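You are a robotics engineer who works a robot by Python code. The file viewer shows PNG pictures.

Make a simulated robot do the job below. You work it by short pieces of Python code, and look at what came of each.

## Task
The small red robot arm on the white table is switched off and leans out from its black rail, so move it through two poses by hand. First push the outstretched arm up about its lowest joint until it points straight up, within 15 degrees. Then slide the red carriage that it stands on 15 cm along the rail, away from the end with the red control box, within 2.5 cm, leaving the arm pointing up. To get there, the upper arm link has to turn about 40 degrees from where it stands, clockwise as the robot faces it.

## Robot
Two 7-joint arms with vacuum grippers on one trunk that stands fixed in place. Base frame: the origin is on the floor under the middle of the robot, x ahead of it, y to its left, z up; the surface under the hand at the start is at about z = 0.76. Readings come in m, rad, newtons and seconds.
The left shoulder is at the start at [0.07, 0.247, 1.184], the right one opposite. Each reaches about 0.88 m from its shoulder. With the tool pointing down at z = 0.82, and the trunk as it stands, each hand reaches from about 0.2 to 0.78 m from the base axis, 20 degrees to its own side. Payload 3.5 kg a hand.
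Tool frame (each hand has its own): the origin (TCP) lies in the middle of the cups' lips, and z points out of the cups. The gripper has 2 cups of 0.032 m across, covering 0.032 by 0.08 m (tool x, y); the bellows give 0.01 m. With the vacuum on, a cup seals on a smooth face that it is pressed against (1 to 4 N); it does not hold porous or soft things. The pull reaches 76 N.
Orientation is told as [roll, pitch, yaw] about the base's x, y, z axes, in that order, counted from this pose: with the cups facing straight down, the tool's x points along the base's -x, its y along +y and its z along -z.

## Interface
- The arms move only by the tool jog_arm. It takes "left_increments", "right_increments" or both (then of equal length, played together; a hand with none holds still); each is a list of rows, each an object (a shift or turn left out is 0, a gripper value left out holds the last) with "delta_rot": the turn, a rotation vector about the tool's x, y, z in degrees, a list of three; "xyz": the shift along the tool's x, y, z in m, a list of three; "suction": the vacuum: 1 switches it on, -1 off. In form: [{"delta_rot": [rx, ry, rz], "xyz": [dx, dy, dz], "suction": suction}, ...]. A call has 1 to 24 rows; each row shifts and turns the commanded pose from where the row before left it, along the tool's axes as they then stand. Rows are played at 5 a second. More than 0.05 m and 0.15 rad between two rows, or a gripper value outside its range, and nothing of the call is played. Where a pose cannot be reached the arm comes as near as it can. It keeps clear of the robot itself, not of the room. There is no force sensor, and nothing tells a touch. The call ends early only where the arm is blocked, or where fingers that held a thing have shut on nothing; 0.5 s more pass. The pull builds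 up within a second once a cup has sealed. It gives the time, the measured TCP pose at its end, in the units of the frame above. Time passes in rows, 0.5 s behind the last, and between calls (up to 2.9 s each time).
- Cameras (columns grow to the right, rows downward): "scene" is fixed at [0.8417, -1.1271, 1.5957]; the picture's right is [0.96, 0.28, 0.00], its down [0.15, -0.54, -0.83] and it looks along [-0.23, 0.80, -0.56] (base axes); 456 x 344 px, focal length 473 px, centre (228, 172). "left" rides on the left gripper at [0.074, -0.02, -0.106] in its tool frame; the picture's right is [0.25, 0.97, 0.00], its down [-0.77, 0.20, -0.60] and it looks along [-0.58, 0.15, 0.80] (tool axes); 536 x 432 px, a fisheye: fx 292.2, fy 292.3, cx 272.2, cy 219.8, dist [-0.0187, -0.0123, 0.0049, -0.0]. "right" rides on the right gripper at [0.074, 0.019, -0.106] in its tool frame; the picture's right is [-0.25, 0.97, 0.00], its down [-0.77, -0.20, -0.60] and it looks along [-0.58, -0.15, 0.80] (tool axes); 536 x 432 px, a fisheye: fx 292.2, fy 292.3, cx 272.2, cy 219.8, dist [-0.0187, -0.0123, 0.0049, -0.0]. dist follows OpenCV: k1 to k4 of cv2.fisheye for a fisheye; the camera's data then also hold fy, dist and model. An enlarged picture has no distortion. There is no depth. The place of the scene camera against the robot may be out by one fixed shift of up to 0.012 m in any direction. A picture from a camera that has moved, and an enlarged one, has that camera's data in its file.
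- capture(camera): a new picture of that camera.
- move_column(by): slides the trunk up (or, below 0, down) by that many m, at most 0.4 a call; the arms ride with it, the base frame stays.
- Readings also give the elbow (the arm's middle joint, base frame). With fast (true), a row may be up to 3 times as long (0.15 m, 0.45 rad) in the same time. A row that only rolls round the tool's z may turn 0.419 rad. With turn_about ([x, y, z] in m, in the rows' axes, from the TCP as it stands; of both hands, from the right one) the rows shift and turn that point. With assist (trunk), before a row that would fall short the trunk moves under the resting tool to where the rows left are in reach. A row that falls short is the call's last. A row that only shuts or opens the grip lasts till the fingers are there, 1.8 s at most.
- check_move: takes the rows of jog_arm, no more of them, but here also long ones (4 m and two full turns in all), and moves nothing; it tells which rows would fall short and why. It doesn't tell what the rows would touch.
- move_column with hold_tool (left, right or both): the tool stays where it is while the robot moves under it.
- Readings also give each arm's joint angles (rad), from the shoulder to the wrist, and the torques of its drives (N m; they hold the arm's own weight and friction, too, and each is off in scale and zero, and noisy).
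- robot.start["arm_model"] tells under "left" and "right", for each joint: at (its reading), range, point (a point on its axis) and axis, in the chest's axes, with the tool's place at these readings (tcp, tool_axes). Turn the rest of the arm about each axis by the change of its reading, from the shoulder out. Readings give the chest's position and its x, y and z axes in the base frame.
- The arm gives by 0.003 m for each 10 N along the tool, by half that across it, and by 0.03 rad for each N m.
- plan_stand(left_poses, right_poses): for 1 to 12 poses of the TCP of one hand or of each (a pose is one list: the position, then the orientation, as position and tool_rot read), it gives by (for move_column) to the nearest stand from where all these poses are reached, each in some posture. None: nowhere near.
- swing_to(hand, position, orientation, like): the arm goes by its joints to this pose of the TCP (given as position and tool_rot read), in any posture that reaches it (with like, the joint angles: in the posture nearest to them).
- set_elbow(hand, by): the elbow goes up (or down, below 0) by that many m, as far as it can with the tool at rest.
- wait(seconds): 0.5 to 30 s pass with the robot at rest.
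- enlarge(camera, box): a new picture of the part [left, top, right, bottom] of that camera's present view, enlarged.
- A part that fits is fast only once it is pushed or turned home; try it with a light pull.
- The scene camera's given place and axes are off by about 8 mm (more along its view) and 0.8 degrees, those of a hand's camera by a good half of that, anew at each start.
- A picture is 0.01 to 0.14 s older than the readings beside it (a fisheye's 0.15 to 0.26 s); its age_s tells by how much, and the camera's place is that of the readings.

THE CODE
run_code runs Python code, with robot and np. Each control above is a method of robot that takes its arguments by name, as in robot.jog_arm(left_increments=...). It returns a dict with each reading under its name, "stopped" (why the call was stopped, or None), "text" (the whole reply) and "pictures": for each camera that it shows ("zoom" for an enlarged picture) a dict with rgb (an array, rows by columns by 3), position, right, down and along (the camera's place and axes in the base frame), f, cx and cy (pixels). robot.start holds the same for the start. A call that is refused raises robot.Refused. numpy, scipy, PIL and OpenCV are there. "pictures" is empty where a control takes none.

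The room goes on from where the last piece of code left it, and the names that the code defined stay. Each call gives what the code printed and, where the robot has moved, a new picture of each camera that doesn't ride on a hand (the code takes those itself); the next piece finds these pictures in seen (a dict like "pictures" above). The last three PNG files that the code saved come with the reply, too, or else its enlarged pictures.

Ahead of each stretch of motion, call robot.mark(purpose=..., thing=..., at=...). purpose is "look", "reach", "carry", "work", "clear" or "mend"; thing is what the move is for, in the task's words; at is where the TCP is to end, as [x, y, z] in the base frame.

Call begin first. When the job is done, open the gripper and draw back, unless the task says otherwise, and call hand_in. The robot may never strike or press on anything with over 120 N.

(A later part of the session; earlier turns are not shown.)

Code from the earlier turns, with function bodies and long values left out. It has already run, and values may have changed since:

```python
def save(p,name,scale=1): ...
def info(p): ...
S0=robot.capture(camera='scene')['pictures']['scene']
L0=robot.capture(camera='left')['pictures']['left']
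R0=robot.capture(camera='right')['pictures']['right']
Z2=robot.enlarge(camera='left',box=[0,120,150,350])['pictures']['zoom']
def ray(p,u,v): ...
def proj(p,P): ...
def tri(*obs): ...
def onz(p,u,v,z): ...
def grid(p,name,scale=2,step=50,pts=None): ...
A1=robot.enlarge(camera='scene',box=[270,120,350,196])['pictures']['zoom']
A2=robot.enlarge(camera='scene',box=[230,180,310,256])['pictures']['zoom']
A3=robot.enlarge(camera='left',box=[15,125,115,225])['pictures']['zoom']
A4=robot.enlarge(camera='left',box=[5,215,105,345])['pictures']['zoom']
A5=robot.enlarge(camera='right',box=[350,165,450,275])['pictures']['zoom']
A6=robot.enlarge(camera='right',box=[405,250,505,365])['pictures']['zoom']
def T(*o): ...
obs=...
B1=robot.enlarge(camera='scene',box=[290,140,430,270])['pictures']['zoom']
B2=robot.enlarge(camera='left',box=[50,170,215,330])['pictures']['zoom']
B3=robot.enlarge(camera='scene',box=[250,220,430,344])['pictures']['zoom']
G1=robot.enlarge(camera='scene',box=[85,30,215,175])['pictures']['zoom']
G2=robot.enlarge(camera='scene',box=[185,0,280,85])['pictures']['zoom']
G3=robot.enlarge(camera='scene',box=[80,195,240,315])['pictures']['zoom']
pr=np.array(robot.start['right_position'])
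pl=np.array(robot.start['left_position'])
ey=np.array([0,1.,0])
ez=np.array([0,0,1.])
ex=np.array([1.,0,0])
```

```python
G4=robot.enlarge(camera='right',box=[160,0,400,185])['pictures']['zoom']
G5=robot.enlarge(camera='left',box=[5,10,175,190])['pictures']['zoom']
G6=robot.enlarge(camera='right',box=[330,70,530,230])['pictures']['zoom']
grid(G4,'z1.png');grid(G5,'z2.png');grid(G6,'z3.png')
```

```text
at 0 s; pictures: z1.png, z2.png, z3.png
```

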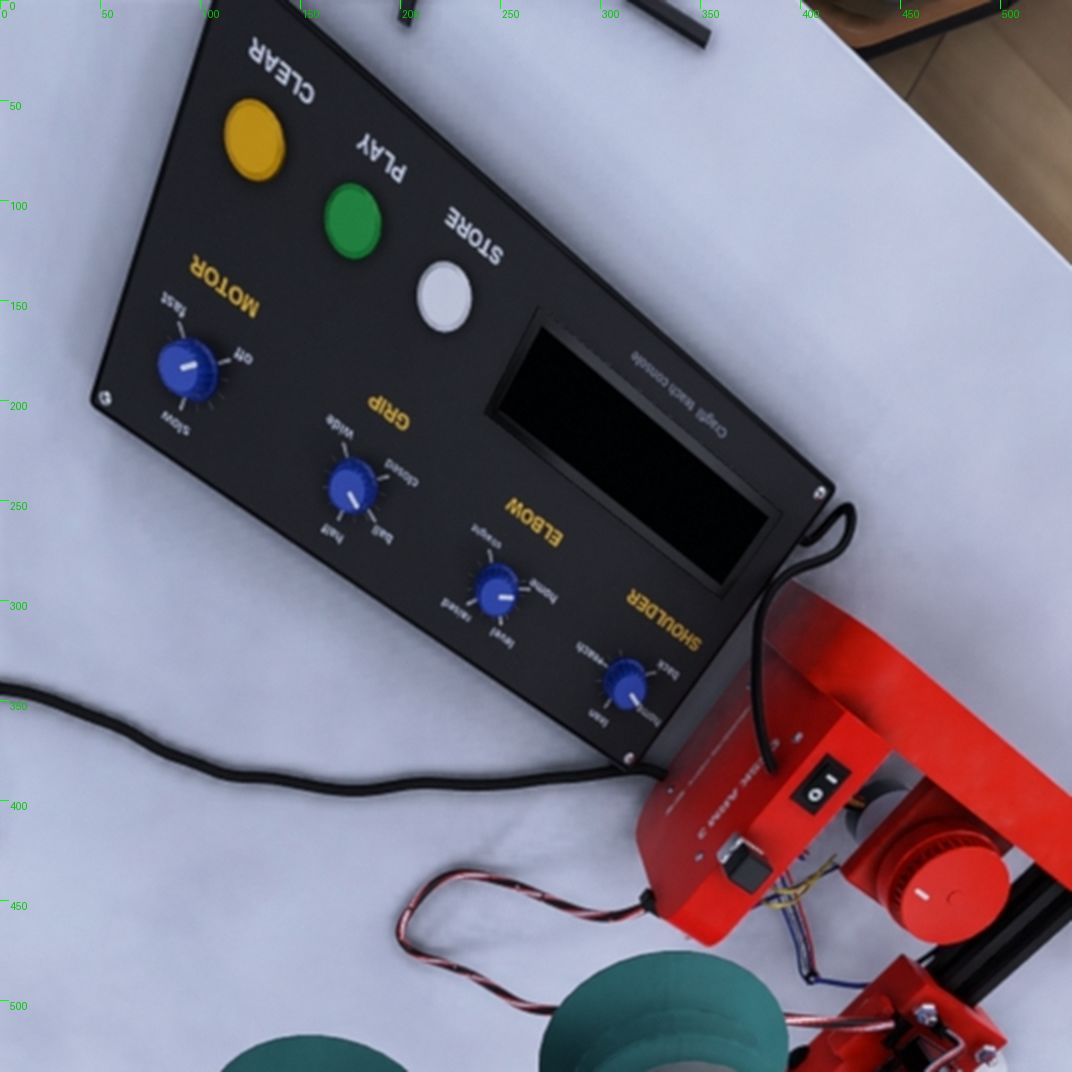

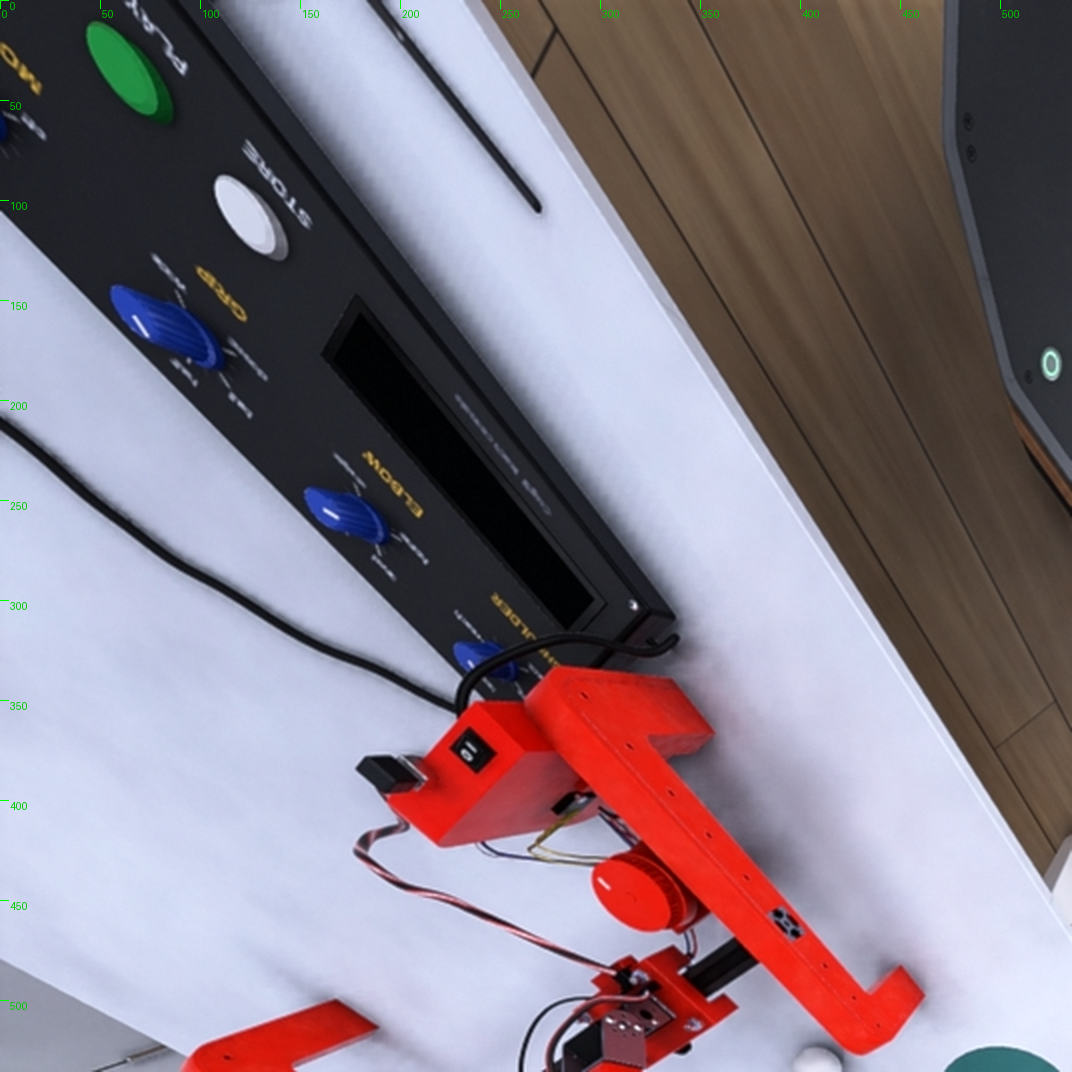

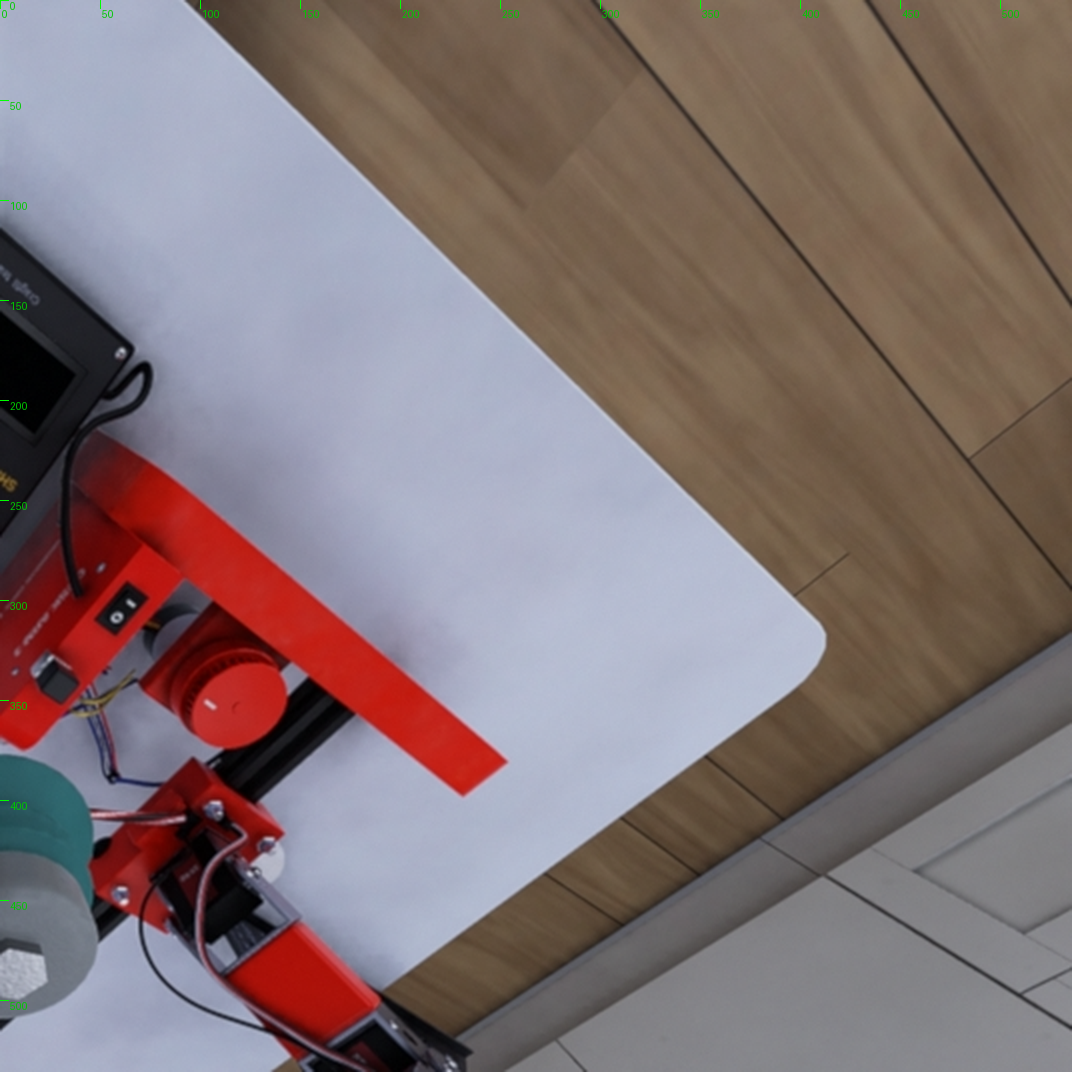

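```python
CL=robot.enlarge(camera='left',box=[160,160,360,300])['pictures']['zoom']
CR=robot.enlarge(camera='right',box=[175,160,375,300])['pictures']['zoom']
th=np.linspace(0,2*np.pi,24,endpoint=False)
def lips(p): return [p+s*0.024*ey+0.016*(np.cos(t)*ex+np.sin(t)*ey) for s in (1,-1) for t in th]
grid(CL,'z1.png',pts=lips(pl));grid(CR,'z2.png',pts=lips(pr))
```

```text
at 0 s; pictures: z1.png, z2.png
```

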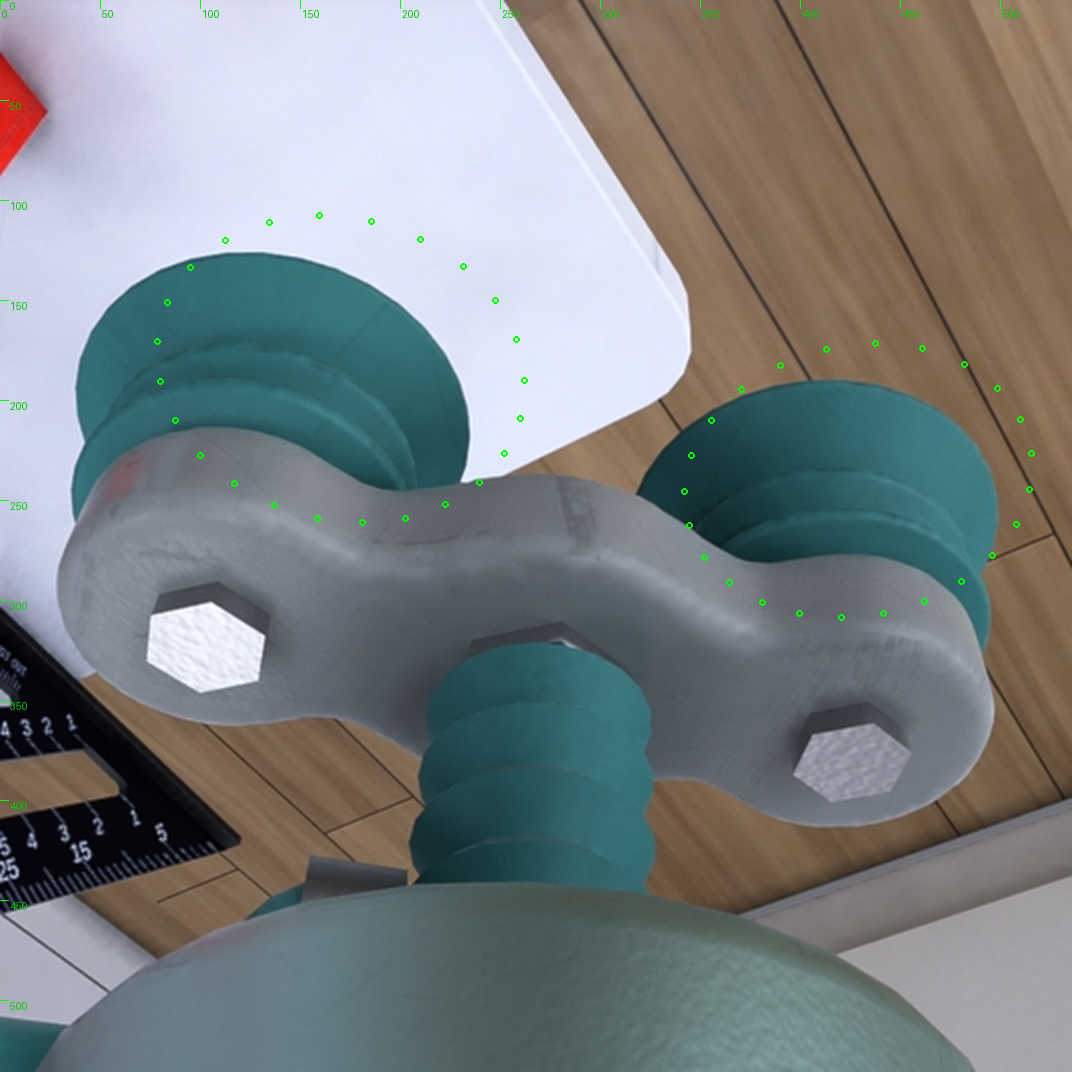

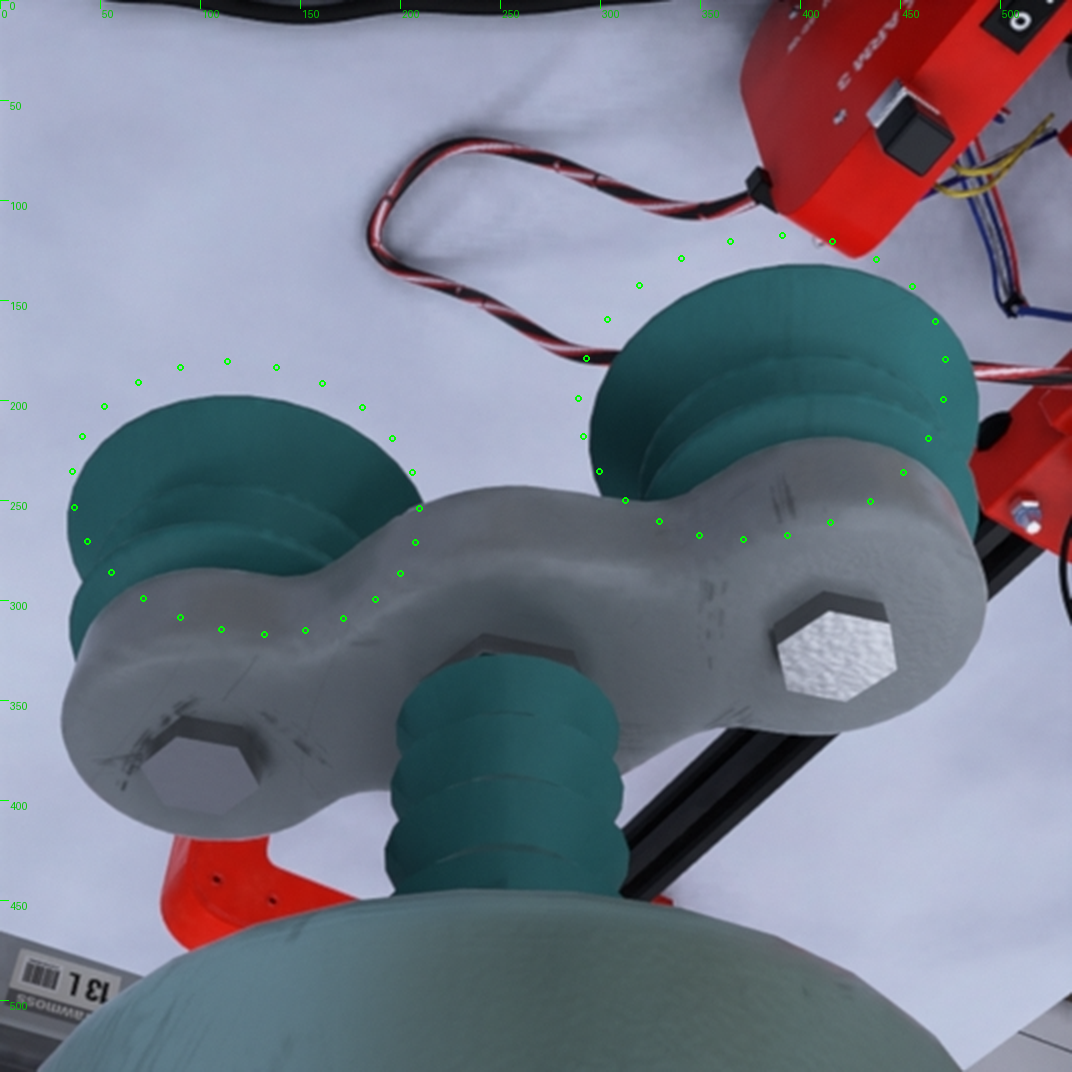

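```python
from scipy.optimize import least_squares
from scipy.spatial.transform import Rotation as Rot
def camid(p):
    for n,q in (('s',S0),('l',L0),('r',R0)):
        if np.linalg.norm(np.array(p['position'])-np.array(q['position']))<1e-3: return n
def adj(p,x):
    q=dict(p);R=Rot.from_rotvec(x[3:6]).as_matrix()
    q['position']=np.array(p['position'])+x[:3]
    for k in ('right','down','along'): q[k]=R@np.array(p[k])
    return q
obs.update({
'pc1':[(G3,578,214),(G4,820,492),(G5,634,605)],
'pc2':[(G3,683,387),(G4,629,758)],
'pc3':[(G3,111,584),(G4,105,398)],
'store':[(G3,269,351),(G4,444,296),(G5,244,213)],
'play':[(G3,187,378),(G4,352,220),(G5,123,68)],
'swO':[(G3,713,125),(G4,815,794),(G5,468,754)],
'sqfar':[(B1,738,435),(B2,1003,660)],
'hex':[(G3,294,233),(G4,708,40),(G5,539,209)],
'ball':[(A2,762,551),(B2,580,205)],
'tie':[(A2,373,654),(A3,737,402),(A5,160,243)],
})
known=[(G1,683.5/3,929/3,pr-0.024*ey),(G1,755/3,837/3,pr+0.024*ey),(G2,709.5/3,931/3,pl-0.024*ey),(G2,768/3,847/3,pl+0.024*ey)]
edges=[(CL,pl-0.024*ey,[(76,385),(92,325),(160,270),(245,252),(340,272),(420,325),(469,430)]),
(CL,pl+0.024*ey,[(650,475),(720,410),(830,380),(920,398),(980,452),(997,510)]),
(CR,pr-0.024*ey,[(67,525),(90,458),(150,410),(230,395),(320,413),(400,470)]),
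(CR,pr+0.024*ey,[(589,440),(620,352),(700,288),(810,264),(900,288),(960,345),(979,410)])]
names=list(obs);P0=np.array([T(*obs[k])[0] for k in names])
idx={'s':0,'l':6,'r':12}
def resid(x):
    r=[]
    for n,(sp,sr) in {'s':(0.010,0.8),'l':(0.004,0.4),'r':(0.004,0.4)}.items():
        c=x[idx[n]:idx[n]+6];r+=list(c[:3]/sp)+list(c[3:]/np.radians(sr))
    P=x[18:].reshape(-1,3)
    def e(p,u,v,Q,s):
        i=idx[camid(p)];o,d=ray(adj(p,x[i:i+6]),u,v);return list(np.cross(Q-o,d)/s)
    for k,Q in zip(names,P):
        for p,u,v in obs[k]: r+=e(p,u/2,v/2,Q,0.0007)
    for p,u,v,Q in known: r+=e(p,u,v,Q,0.001)
    for p,c,uv in edges:
        i=idx[camid(p)];q=adj(p,x[i:i+6])
        for u,v in uv:
            o,d=ray(q,u/2,v/2);X=o+d*(c[2]-o[2])/d[2]
            r.append((np.linalg.norm(X-c)-0.016)/0.0015)
    return np.array(r)
sol=least_squares(resid,np.r_[np.zeros(18),P0.ravel()],loss='soft_l1')
X=sol.x;print(sol.cost,np.abs(sol.fun).max())
for n,i in idx.items(): print(n,np.round(X[i:i+3],4),np.round(np.degrees(X[i+3:i+6]),2))
PT=dict(zip(names,X[18:].reshape(-1,3)))
for k in PT: print(k,np.round(PT[k],4))
```

```text
8.896218491500534 1.6609910624698707
s [-0.0071  0.01    0.0021] [-0.58 -0.31  0.33]
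l [-0.0019  0.0047 -0.005 ] [ 0.03 -0.05 -0.19]
r [ 0.0007 -0.0011 -0.0041] [ 0.06  0.66 -0.2 ]
b1 [ 0.6569 -0.2709  0.8789]
b2 [ 0.6855 -0.245   0.8787]
b3 [ 0.6987 -0.3171  0.8788]
knob [ 0.6038 -0.2613  0.8751]
mark [ 0.5991 -0.2738  0.8752]
gn [ 0.7589 -0.1984  1.0662]
gf [ 0.7785 -0.22    1.0658]
sn [ 0.7468 -0.2094  1.0522]
sf [ 0.7665 -0.2308  1.052 ]
sqtop [ 0.818  -0.2323  1.056 ]
ball [ 0.772  -0.214   0.7786]
pc1 [ 0.4684 -0.2811  0.7883]
pc2 [ 0.5484 -0.3684  0.7879]
pc3 [ 0.3729 -0.5294  0.7887]
store [ 0.3774 -0.4027  0.7932]
play [ 0.3516 -0.4264  0.7929]
swO [ 0.5453 -0.3129  0.8835]
sqfar [ 1.0458 -0.0262  0.7516]
hex [ 0.3364 -0.3025  0.7617]
tie [ 0.6795 -0.2971  0.7906]
at 0 s; pictures: none, as the robot has not moved
```

```python
def Rtool(rot): return Rot.from_euler('xyz',rot).as_matrix()@np.diag([-1,1,-1.])
RL0=Rtool(robot.start['left_tool_rot']);RR0=Rtool(robot.start['right_tool_rot'])
def camR(p): return np.array([p['right'],p['down'],p['along']]).T
def fix(p,n=None):
    n=n or camid(p);c=X[idx[n]:idx[n]+6]
    if n=='s': return adj(p,c)
    D=camR(p)@camR(L0 if n=='l' else R0).T
    return adj(p,np.r_[D@c[:3],D@c[3:]])
def TF(*o): return tri(*[(fix(p),u/2,v/2) for p,u,v in o])
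for a,b in (('b1','b3'),('b1','b2'),('gn','gf'),('sn','sf'),('sn','gn'),('sqtop','sqfar'),('pc3','pc2')):
    d=PT[b]-PT[a];print(a,b,np.degrees(np.arctan2(d[1],d[0])),np.linalg.norm(d))
ang=np.radians(-47.7)
U=np.array([np.cos(ang),np.sin(ang),0]);W=np.array([-np.sin(ang),np.cos(ang),0])
O=(PT['b2']+PT['b3'])/2;O[2]=0
M=np.array([U,W,ez]).T
def loc(P): return np.round(M.T@(np.array(P)-O),4)
def glob(q): return O+M@np.array(q,float)
print(O)
for k in PT: print(k,loc(PT[k]))
def onpl(p,u,v,ax,val,sc=2,n=None):
    o,d=ray(fix(p,n),u/sc,v/sc);ol=M.T@(o-O);dl=M.T@d
    return np.round(ol+dl*(val-ol[ax])/dl[ax],4)
more={'pivot_n':[(A3,556,595),(A5,563,527)],
'brk_under_n':[(A3,617,709),(A5,719,659)],
'brk_top_n':[(A3,497,686),(A5,680,668)],
'brk_top_f':[(A3,388,762),(A5,478,838)],
'red_end_top_n':[(A3,498,893),(A5,932,942)],
'screw':[(A3,526,926),(A5,990,978)],
'elbow_n':[(A4,718,254),(A6,372,232)],
'wheel_n':[(A4,607,308),(A6,468,322)],
'car_top_n_w':[(A3,803,592),(A5,668,411)],
'car_bot_n_c':[(A3,692,371),(A5,396,184)],
'car_top_f_c':[(A2,430,520),(A5,115,590)],
'car_top_f_w':[(A2,614,468),(A5,318,710)],
'tip_under_n':[(A4,816,733),(A6,870,719),(A1,612,106)],
'tip_top_n':[(A4,657,775),(A6,895,790),(A1,552,62)],
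'plate_under_n':[(A4,801,447),(A6,590,420)],
}
for k,o in more.items():
    P,r=TF(*o);print(k,loc(P),r)
```

```text
b1 b3 -47.904068921124676 0.062235208614432415
b1 b2 42.20901417089415 0.03857195829993098
gn gf -47.78100311221417 0.02919014036226788
sn sf -47.48163514426137 0.029034786710710594
sn gn 42.209768218927714 0.02144234664226128
sqtop sqfar 42.13785532929652 0.4324683767792317
pc3 pc2 42.527076611337854 0.23811172870036418
[ 0.69208177 -0.28106731  0.        ]
b1 [-0.0311 -0.0192  0.8789]
b2 [-0.0311  0.0194  0.8787]
b3 [ 0.0311 -0.0194  0.8788]
knob [-0.074  -0.0519  0.8751]
mark [-0.068  -0.0639  0.8752]
gn [-0.0162  0.105   1.0662]
gf [0.013  0.105  1.0658]
sn [-0.0162  0.0888  1.0522]
sf [0.0129 0.0889 1.052 ]
sqtop [0.0487 0.126  1.056 ]
ball [0.0042 0.1042 0.7786]
pc1 [-0.1505 -0.1655  0.7883]
pc2 [-0.0321 -0.1651  0.7879]
pc3 [-0.0312 -0.4032  0.7887]
store [-0.1218 -0.3146  0.7932]
play [-0.1217 -0.3496  0.7929]
swO [-0.0753 -0.13    0.8835]
sqfar [0.0496 0.4332 0.7516]
hex [-0.2235 -0.2775  0.7617]
tie [ 0.0034 -0.0201  0.7906]
pivot_n [-0.0227 -0.0014  0.9033] [0.0009 0.0009]
brk_under_n [-0.0236  0.0241  0.9186] [0. 0.]
brk_top_n [-0.0225  0.0076  0.9316] [0.0006 0.0006]
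brk_top_f [0.017  0.0079 0.9328] [0.0005 0.0005]
red_end_top_n [-0.0206  0.0385  0.969 ] [0.0002 0.0002]
screw [-0.022   0.0463  0.9727] [0.0001 0.0001]
elbow_n [-0.0233  0.0676  0.986 ] [0.0014 0.0014]
wheel_n [-0.0298  0.06    1.016 ] [0.0001 0.0001]
car_top_n_w [-0.0394  0.0257  0.8691] [0.0007 0.0007]
car_bot_n_c [-0.0397 -0.0262  0.8407] [0. 0.]
car_top_f_c [ 0.0382 -0.0273  0.8704] [0.0001 0.0001]
car_top_f_w [0.0396 0.0259 0.868 ] [0.0001 0.0001]
tip_under_n [-0.0226  0.1539  1.0686] [0.0011 0.0008 0.001 ]
tip_top_n [-0.0218  0.132   1.0867] [0.0005 0.0004 0.0004]
plate_under_n [-0.0252  0.1113  1.0177] [0.0001 0.0001]
at 0 s; pictures: none, as the robot has not moved
```

```python
print('pivot n',onpl(A3,556,595,0,-0.024),'pivot f',onpl(A2,487,342,0,0.022))
print('elbow n',onpl(A4,718,254,0,-0.024),'elbow f',onpl(A1,390,546,0,0.022))
print('red under',onpl(A3,609,716,0,-0.021),onpl(A3,621,893,0,-0.021),onpl(A2,577,260,0,0.019),onpl(A2,684,120,0,0.019))
print('servo under',onpl(A3,625,903,0,-0.0215),onpl(A3,632,1012,0,-0.0215))
# rail top at leg
P,r=TF((A2,298,218),(A5,858,43));print('rail top +w at leg',loc(P),r)
print('rail at leg',onpl(A2,298,218,1,0.01),onpl(A2,233,237,1,-0.01))
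print('notch',onpl(A2,482,548,0,0.0395),onpl(A2,568,521,0,0.0395))
print('rail far',onpl(B3,596,668,1,0.01),onpl(A4,194,210,1,-0.01),onpl(A4,254,242,1,0.01))
print('rail end',onpl(A3,1003,313,1,0.0),onpl(A3,947,286,1,-0.01),onpl(A3,1018,363,1,0.01))
print('leg',onpl(G6,463,796,2,0.865),onpl(G6,507,762,2,0.865),onpl(A2,300,190,0,-0.097),onpl(A2,300,122,0,-0.117))
# hand outline from G2 (plane y = left tcp y)
def hp(u,v,dy=0):
    o,d=ray(fix(G2),u/3,v/3);P=o+d*(pl[1]+dy-o[1])/d[1];return np.round(RL0.T@(P-pl),4)
for n,(u,v,dy) in {'box near low out':(942,658,-0.015),'box near top out':(948,490,-0.015),'box far low':(975,615,0.015),'body low':(622,612,0),'flange':(582,290,0),'cam low':(335,410,-0.034),'cam out':(272,330,-0.037),'bar top':(657,828,-0.024),'bar bot':(657,862,-0.024),'bellow':(650,872,-0.024)}.items(): print(n,hp(u,v,dy))
```

```text
pivot n [-2.400e-02 -8.000e-04  9.054e-01] pivot f [ 0.022  -0.0036  0.9073]
elbow n [-0.024   0.0679  0.988 ] elbow f [0.022  0.0661 0.9897]
red under [-0.021   0.0243  0.9193] [-0.021   0.053   0.9531] [0.019  0.0233 0.9219] [0.019  0.0515 0.9565]
servo under [-0.0215  0.0549  0.9549] [-0.0215  0.0714  0.9746]
rail top +w at leg [-0.0998  0.0094  0.8536] [0.0018 0.0018]
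rail at leg [-0.0987  0.01    0.8559] [-0.0995 -0.01    0.8555]
notch [ 0.0395 -0.012   0.8559] [0.0395 0.0134 0.855 ]
rail far [0.3433 0.01   0.8544] [ 0.3505 -0.01    0.8524] [0.3105 0.01   0.8717]
rail end [-0.1137 -0.      0.8311] [-0.1177 -0.01    0.8467] [-0.0753  0.01    0.7863]
leg [-0.1005  0.0841  0.865 ] [-0.123   0.0843  0.865 ] [-0.097   0.0093  0.8672] [-0.117   0.0199  0.8736]
box near low out [-0.047  -0.0151 -0.0624]
box near top out [-0.047  -0.0151 -0.098 ]
box far low [-0.0469  0.0149 -0.0611]
body low [ 0.0266 -0.0001 -0.0593]
flange [ 3.53e-02 -1.00e-04 -1.27e-01]
cam low [ 0.0781 -0.0341 -0.1086]
cam out [ 0.0902 -0.0371 -0.1249]
bar top [ 0.0118 -0.024  -0.0219]
bar bot [ 0.0117 -0.024  -0.0142]
bellow [ 0.0133 -0.024  -0.0118]
at 0 s; pictures: none, as the robot has not moved
```

```python
from scipy.spatial.transform import Slerp
PIV=np.array([0,-0.002,0.906])
def Rl(al,ph):
    al,ph=np.radians([al,ph])
    z=np.array([np.sin(al),0,-np.cos(al)]);x=np.cos(ph)*np.array([-np.cos(al),0,-np.sin(al)])-np.sin(ph)*ey
    return np.array([x,np.cross(z,x),z]).T
def an(t):
    t=np.radians(t);return np.array([0,np.sin(t),np.cos(t)]),np.array([0,np.cos(t),-np.sin(t)])
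AL=65;SS=0.082
def push(t,gap=0,u=0.0):
    a,n=an(t);R=Rl(AL,t)
    rr=0.016*np.linalg.norm((R.T@n)[:2])
    c=PIV+SS*a+(0.0105+rr+gap)*n+u*ex
    return c+0.024*R[:,1],R
def ease(n): 
    t=np.arange(1,n+1)/n;return t*t*(3-2*t)
def trap(n,k=3):
    v=np.array([min(i+1,n-i,k+0.5) for i in range(n)],float);return np.cumsum(v)/v.sum()
def bez(P,t):
    P=[np.array(p,float) for p in P]
    while len(P)>1: P=[(1-t)*a+t*b for a,b in zip(P,P[1:])]
    return P[0]
def curve(P,Ra,Rb,ts):
    sl=Slerp([0,1],Rot.from_matrix([Ra,Rb]));return [(bez(P,t),sl(min(t,1)).as_matrix()) for t in ts]
def rows(cur,poses):
    out=[];p,R=cur
    for q,Q in poses:
        out.append({'xyz':(R.T@(q-p)).tolist(),'delta_rot':np.degrees(Rot.from_matrix(R.T@Q).as_rotvec()).tolist()});p,R=q,Q
    return out
def meas(r): return M.T@(np.array(r['right_position'])-O),M.T@Rtool(r['right_tool_rot'])
CUR=meas(robot.start)
# hand cloud
def cyl(c,r,z0,z1,n=4): return [[c[0]+r*np.cos(t),c[1]+r*np.sin(t),z] for t in th for z in np.linspace(z0,z1,n)]
def box(lo,hi,n=4): return np.array(np.meshgrid(*[np.linspace(a,b,n) for a,b in zip(lo,hi)])).reshape(3,-1).T.tolist()
HAND={'cupA':cyl((0,-0.024),0.016,0,-0.002,2),'cupB':cyl((0,0.024),0.016,0,-0.002,2),'bar':cyl((0,-0.024),0.013,-0.004,-0.022)+cyl((0,0.024),0.013,-0.004,-0.022),
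'body':cyl((0,0),0.027,-0.058,-0.105)+cyl((0,0),0.036,-0.105,-0.135),'box':box((-0.048,-0.015,-0.1),(-0.027,0.015,-0.06)),'cam':box((0.06,0.005,-0.14),(0.095,0.038,-0.103)),'wrist':cyl((0,0),0.055,-0.14,-0.24,6),'hose':box((-0.004,-0.045,-0.08),(0.004,-0.027,-0.05))}
HAND={k:np.array(v) for k,v in HAND.items()}
def dbox(P,lo,hi):
    lo,hi=np.array(lo),np.array(hi);q=np.abs(P-(lo+hi)/2)-(hi-lo)/2
    return (np.linalg.norm(np.maximum(q,0),axis=1)+np.minimum(q.max(1),0)).min()
def clear(poses,ts,us,lim=0.02):
    best={}
    for (p,R),t,uc in zip(poses,ts,us):
        a,n=an(t)
        for k,H in HAND.items():
            P=p+H@R.T;Q=P-uc*ex;A=(Q-PIV)@np.array([ex,n,a]).T
            D={'leg':dbox(P,(-0.123,-0.15,0.75),(-0.098,0.12,0.87)),'knob':dbox(P,(-0.1,-0.075,0.78),(-0.052,-0.03,0.876)),'cbox':dbox(P,(-0.1,-0.145,0.75),(0.0,-0.115,0.905)),
            'rail':dbox(P,(-0.1,-0.01,0.835),(0.35,0.01,0.855)),'square':dbox(P,(0.044,0.122,0.75),(0.054,0.44,1.06)),'car':dbox(Q,(-0.0395,-0.026,0.84),(0.0395,0.026,0.869)),
            'servo':dbox(Q,(-0.025,-0.013,0.869),(0.022,0.009,0.917)),'link':dbox(A,(-0.023,-0.0105,0),(0.021,0.0105,0.118)),'fore':dbox(A,(-0.026,-0.02,0.108),(0.023,0.015,0.228)),'gs':dbox(A,(-0.031,-0.04,0.1),(0.029,-0.008,0.152))}
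            for o,d in D.items(): best[k,o]=min(best.get((k,o),9),d)
    return {k:round(float(v),4) for k,v in best.items() if v<lim}
pre=push(40,0.014,-0.05)
path1=curve([CUR[0],(-0.085,-0.12,1.08),(-0.10,0.09,0.96),pre[0]],CUR[1],pre[1],trap(15))
print(pre[0],clear(path1,[40]*99,[0]*99,0.04))
ins=curve([pre[0],push(40,0.014,-0.02)[0],push(40,0.014,0.0)[0],push(40,0.002,0)[0]],pre[1],pre[1],[.17,.38,.6,.8,1])
print('ins',clear(ins,[40]*99,[0]*99))
ts=40*(1-trap(12,2));arc=[push(t) for t in ts]
print('arc',arc[-1][0],clear(arc,ts,[0]*99))
R2=Rl(45,0);c0=np.array([-0.056,0.026,0.870])
tr=curve([arc[-1][0],arc[-1][0]+np.array([-0.03,0.035,-0.01]),(-0.075,0.04,0.93),c0],arc[-1][1],R2,trap(10))
print('tr',clear(tr,[0]*99,[0]*99))
sl=curve([c0,(0.118,0.026,0.870)],R2,R2,trap(16))
print('slide',clear(sl,[0]*99,[max(0,p[0]+0.032) for p,_ in sl]))
print(robot.check_move(right_increments=rows(CUR,path1+ins))['text'])
print(robot.check_move(right_increments=rows(CUR,path1[2::3]+ins[-1:]+arc[3::4]+tr[1::2]+sl[3::4]))['text'])
```

```text
[-0.05651969  0.09965754  0.92918798] {('cupA', 'link'): 0.026, ('cupA', 'fore'): 0.0275, ('cupA', 'gs'): 0.0262, ('bar', 'link'): 0.0308, ('bar', 'fore'): 0.0316, ('bar', 'gs'): 0.0312}
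ins {('cupA', 'link'): 0.0015, ('cupA', 'fore'): 0.0137, ('bar', 'link'): -0.0011, ('bar', 'fore'): 0.0083, ('bar', 'gs'): 0.0198, ('box', 'fore'): 0.017, ('hose', 'link'): 0.0153, ('hose', 'fore'): 0.0142, ('hose', 'gs'): 0.0077}
arc [0.     0.0485 0.988 ] {('cupA', 'link'): -0.0005, ('cupA', 'fore'): 0.0131, ('bar', 'link'): -0.0029, ('bar', 'fore'): 0.0074, ('bar', 'gs'): 0.0181, ('box', 'fore'): 0.0157, ('hose', 'link'): 0.0155, ('hose', 'fore'): 0.0141, ('hose', 'gs'): 0.0075}
tr {('cupA', 'knob'): 0.016, ('cupA', 'rail'): 0.0037, ('cupA', 'car'): 0.0124, ('cupA', 'servo'): 0.0197, ('cupA', 'link'): 0.0037, ('cupA', 'fore'): 0.0157, ('cupB', 'car'): 0.0163, ('bar', 'leg'): 0.0184, ('bar', 'knob'): 0.019, ('bar', 'rail'): 0.0086, ('bar', 'car'): 0.0164, ('bar', 'link'): 0.0067, ('bar', 'fore'): 0.0112}
slide {('cupA', 'knob'): 0.016, ('cupA', 'rail'): 0.0037, ('cupA', 'car'): -0.0019, ('cupA', 'servo'): -0.0043, ('cupB', 'car'): 0.0081, ('bar', 'knob'): 0.019, ('bar', 'rail'): 0.0086, ('bar', 'car'): -0.0001, ('bar', 'servo'): 0.0006, ('bar', 'link'): 0.019, ('box', 'link'): 0.0177, ('cam', 'leg'): 0.0057}
right hand would fall short: row 11, 12, 13, 14, 15 (row 11: the arm would meet the robot's body; short by 0.026 m and 0.087 rad; another posture of the arm reaches the last pose; with assist the robot looks for a place from which the rows are in reach)
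right hand would fall short: row 4, 5, 6, 7, 8, 11, 12 (row 4: the arm would meet the robot's body; short by 0.048 m and 0.157 rad; another posture of the arm reaches the last pose; with assist the robot looks for a place from which the rows are in reach)
at 0 s; pictures: scene
```

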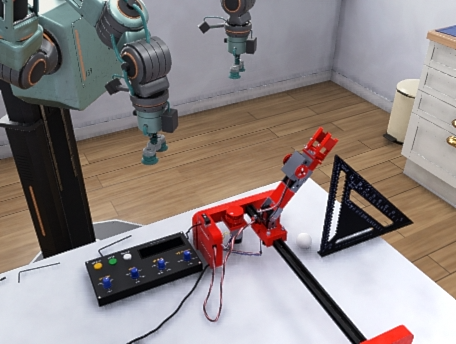

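```python
def measL(r): return M.T@(np.array(r['left_position'])-O),M.T@Rtool(r['left_tool_rot'])
CURL=measL(robot.start);print(CURL[0])
seq=path1[2::3]+ins[-1:]+arc[3::4]+tr[1::2]+sl[3::4]
for d in ([0,0.06,0],[0,0.12,0],[-0.05,0.18,0]):
    ls=[(CURL[0]+M.T@np.array(d)*min(1,(i+1)/3),CURL[1]) for i in range(len(seq))]
    r=robot.check_move(right_increments=rows(CUR,seq),left_increments=rows(CURL,ls));print(d,r['text'])
print({k:v for k,v in r.items() if k!='pictures'})
for AL in (65,75):
    pre=push(40,0.014,-0.05)
    seq=curve([CURL[0],pre[0]],CURL[1],pre[1],trap(6))+[push(t) for t in (40,30,20,10,0)]
    print(AL,robot.check_move(left_increments=rows(CURL,seq))['text'])
```

```text
[-0.33246215  0.08108017  1.1049    ]
[0, 0.06, 0] every row is in reach
[0, 0.12, 0] every row is in reach
[-0.05, 0.18, 0] every row is in reach
{'stopped': None, 'text': 'every row is in reach', 'every row is in reach': ''}
65 every row is in reach
75 every row is in reach
at 0 s; pictures: scene
```

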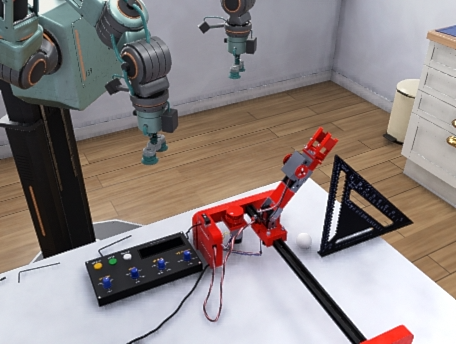

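```python
AL=67
pre=push(40,0.014,-0.05)
path1=curve([CUR[0],(-0.085,-0.12,1.08),(-0.10,0.09,0.96),pre[0]],CUR[1],pre[1],trap(15))
dl=M.T@np.array([0,0.08,0.02]);f=np.r_[ease(8),np.ones(7)]
ls=[(CURL[0]+dl*k,CURL[1]) for k in f]
c=robot.check_move(right_increments=rows(CUR,path1),left_increments=rows(CURL,ls));print(c['text'])
def report(r):
    print(r['text']);p,R=meas(r)
    print('local',np.round(p,4),'err',np.round(p-CUR[0],4),np.round(np.degrees(Rot.from_matrix(CUR[1].T@R).as_rotvec()),2))
if c['text'].startswith('every'):
    robot.mark(purpose='reach',thing='upper arm link of the small red robot arm',at=glob(pre[0]).tolist())
    r=robot.jog_arm(right_increments=rows(CUR,path1),left_increments=rows(CURL,ls));CUR=path1[-1];CURL=ls[-1]
    report(r)
    R1=robot.capture(camera='right')['pictures']['right'];L1=robot.capture(camera='left')['pictures']['left']
    a,n=an(40)
    pts=[glob(PIV+s*a+0.0105*n+u*ex) for s in (0.027,0.073,0.108) for u in (-0.021,0.019)]+[PT['b2'],PT['gn']]
    grid(fix(R1,'r'),'z1.png',pts=pts);grid(fix(L1,'l'),'z2.png',pts=pts)
    E=robot.enlarge(camera='scene',box=[190,90,390,270])['pictures']['zoom'];grid(E,'z3.png')
```

```text
every row is in reach
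t: 3.5
left_position: [0.529, 0.1009, 1.1267]
left_tool_rot: [-0.001, 0.0, 0.0]
left_joint angles: [2.59, 0.031, 0.565, 1.695, 0.52, -0.915, 0.056]
left_joint torques: [13.09, 3.69, 2.63, -7.31, 0.1, -0.08, 0.07]
left_elbow: [0.2798, 0.24, 1.4738]
right_position: [0.7288, -0.1727, 0.9292]
right_tool_rot: [-0.995, -0.787, 0.305]
right_joint angles: [1.696, -0.387, 0.284, 0.916, 1.239, 0.087, -0.016]
right_joint torques: [24.75, 1.57, -1.3, -3.7, 1.15, 0.65, 0.06]
right_elbow: [0.3992, -0.1031, 1.1956]
left joints allow a turn about the tool's z of: [3.142, -3.316]
right joints allow a turn about the tool's z of: [3.316, -2.967]
trunk travel left (down, up): [-0.68, 0.16]
chest position: [0.0008, 0.0003, 1.184]
chest axes: [[1.0, 0.0, -0.0001], [0.0, 1.0, -0.0002], [0.0001, 0.0002, 1.0]]
local [-0.0554  0.1001  0.9292] err [0.0006 0.0004 0.0003] [ 0.35 -0.22  0.15]
at 4 s; pictures: scene, z1.png, z2.png, z3.png
```

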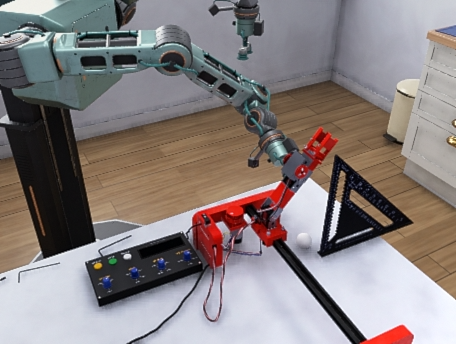

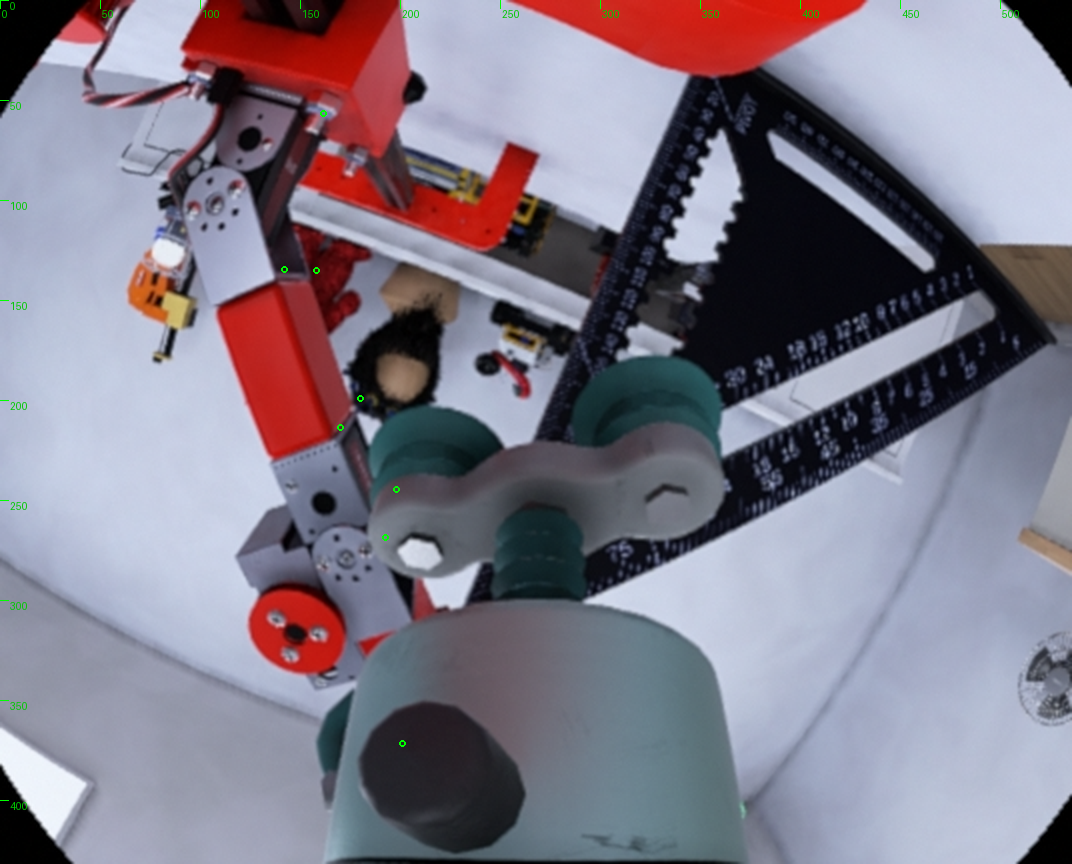

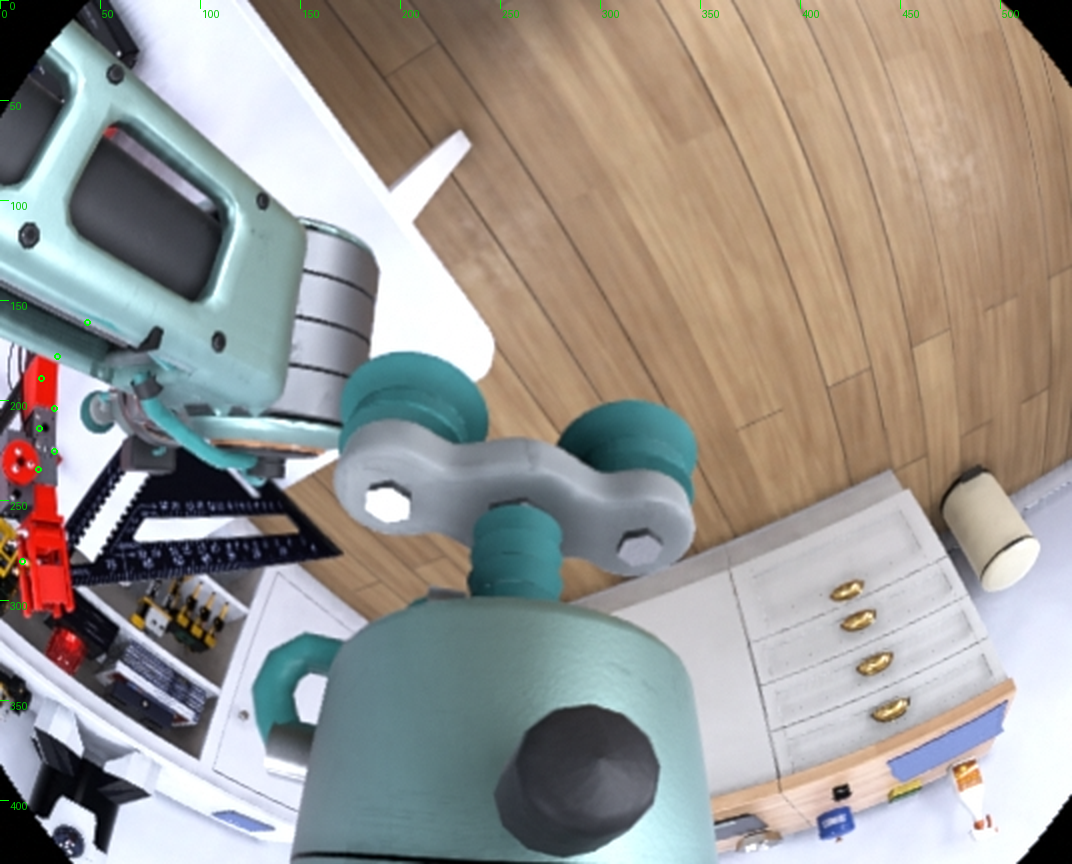

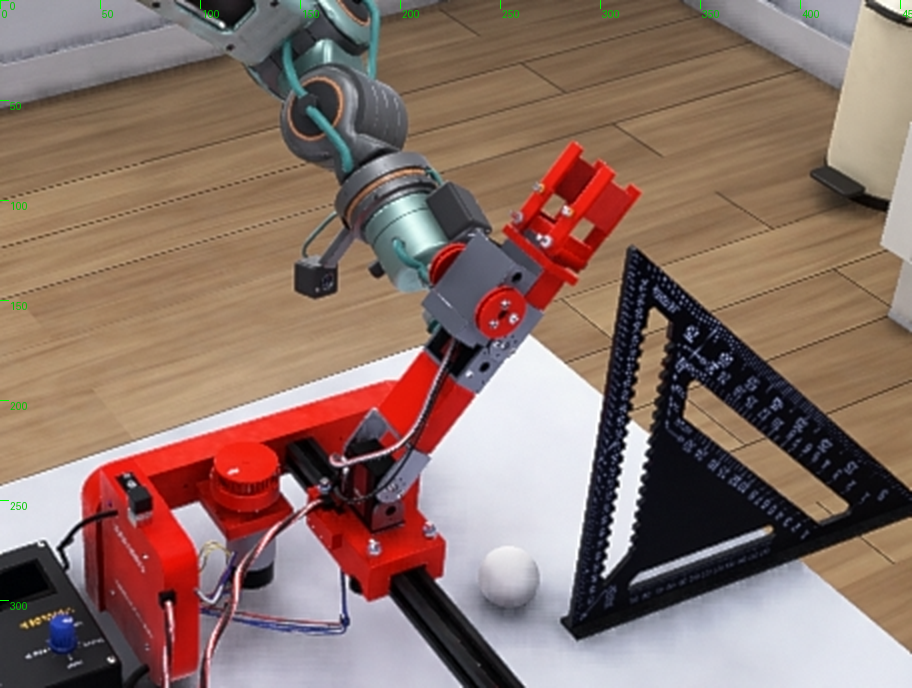

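```python
H1=robot.enlarge(camera='right',box=[60,0,240,180])['pictures']['zoom']
H2=robot.enlarge(camera='right',box=[90,170,270,350])['pictures']['zoom']
grid(H1,'z1.png');grid(H2,'z2.png')
```

```text
at 4 s; pictures: z1.png, z2.png
```

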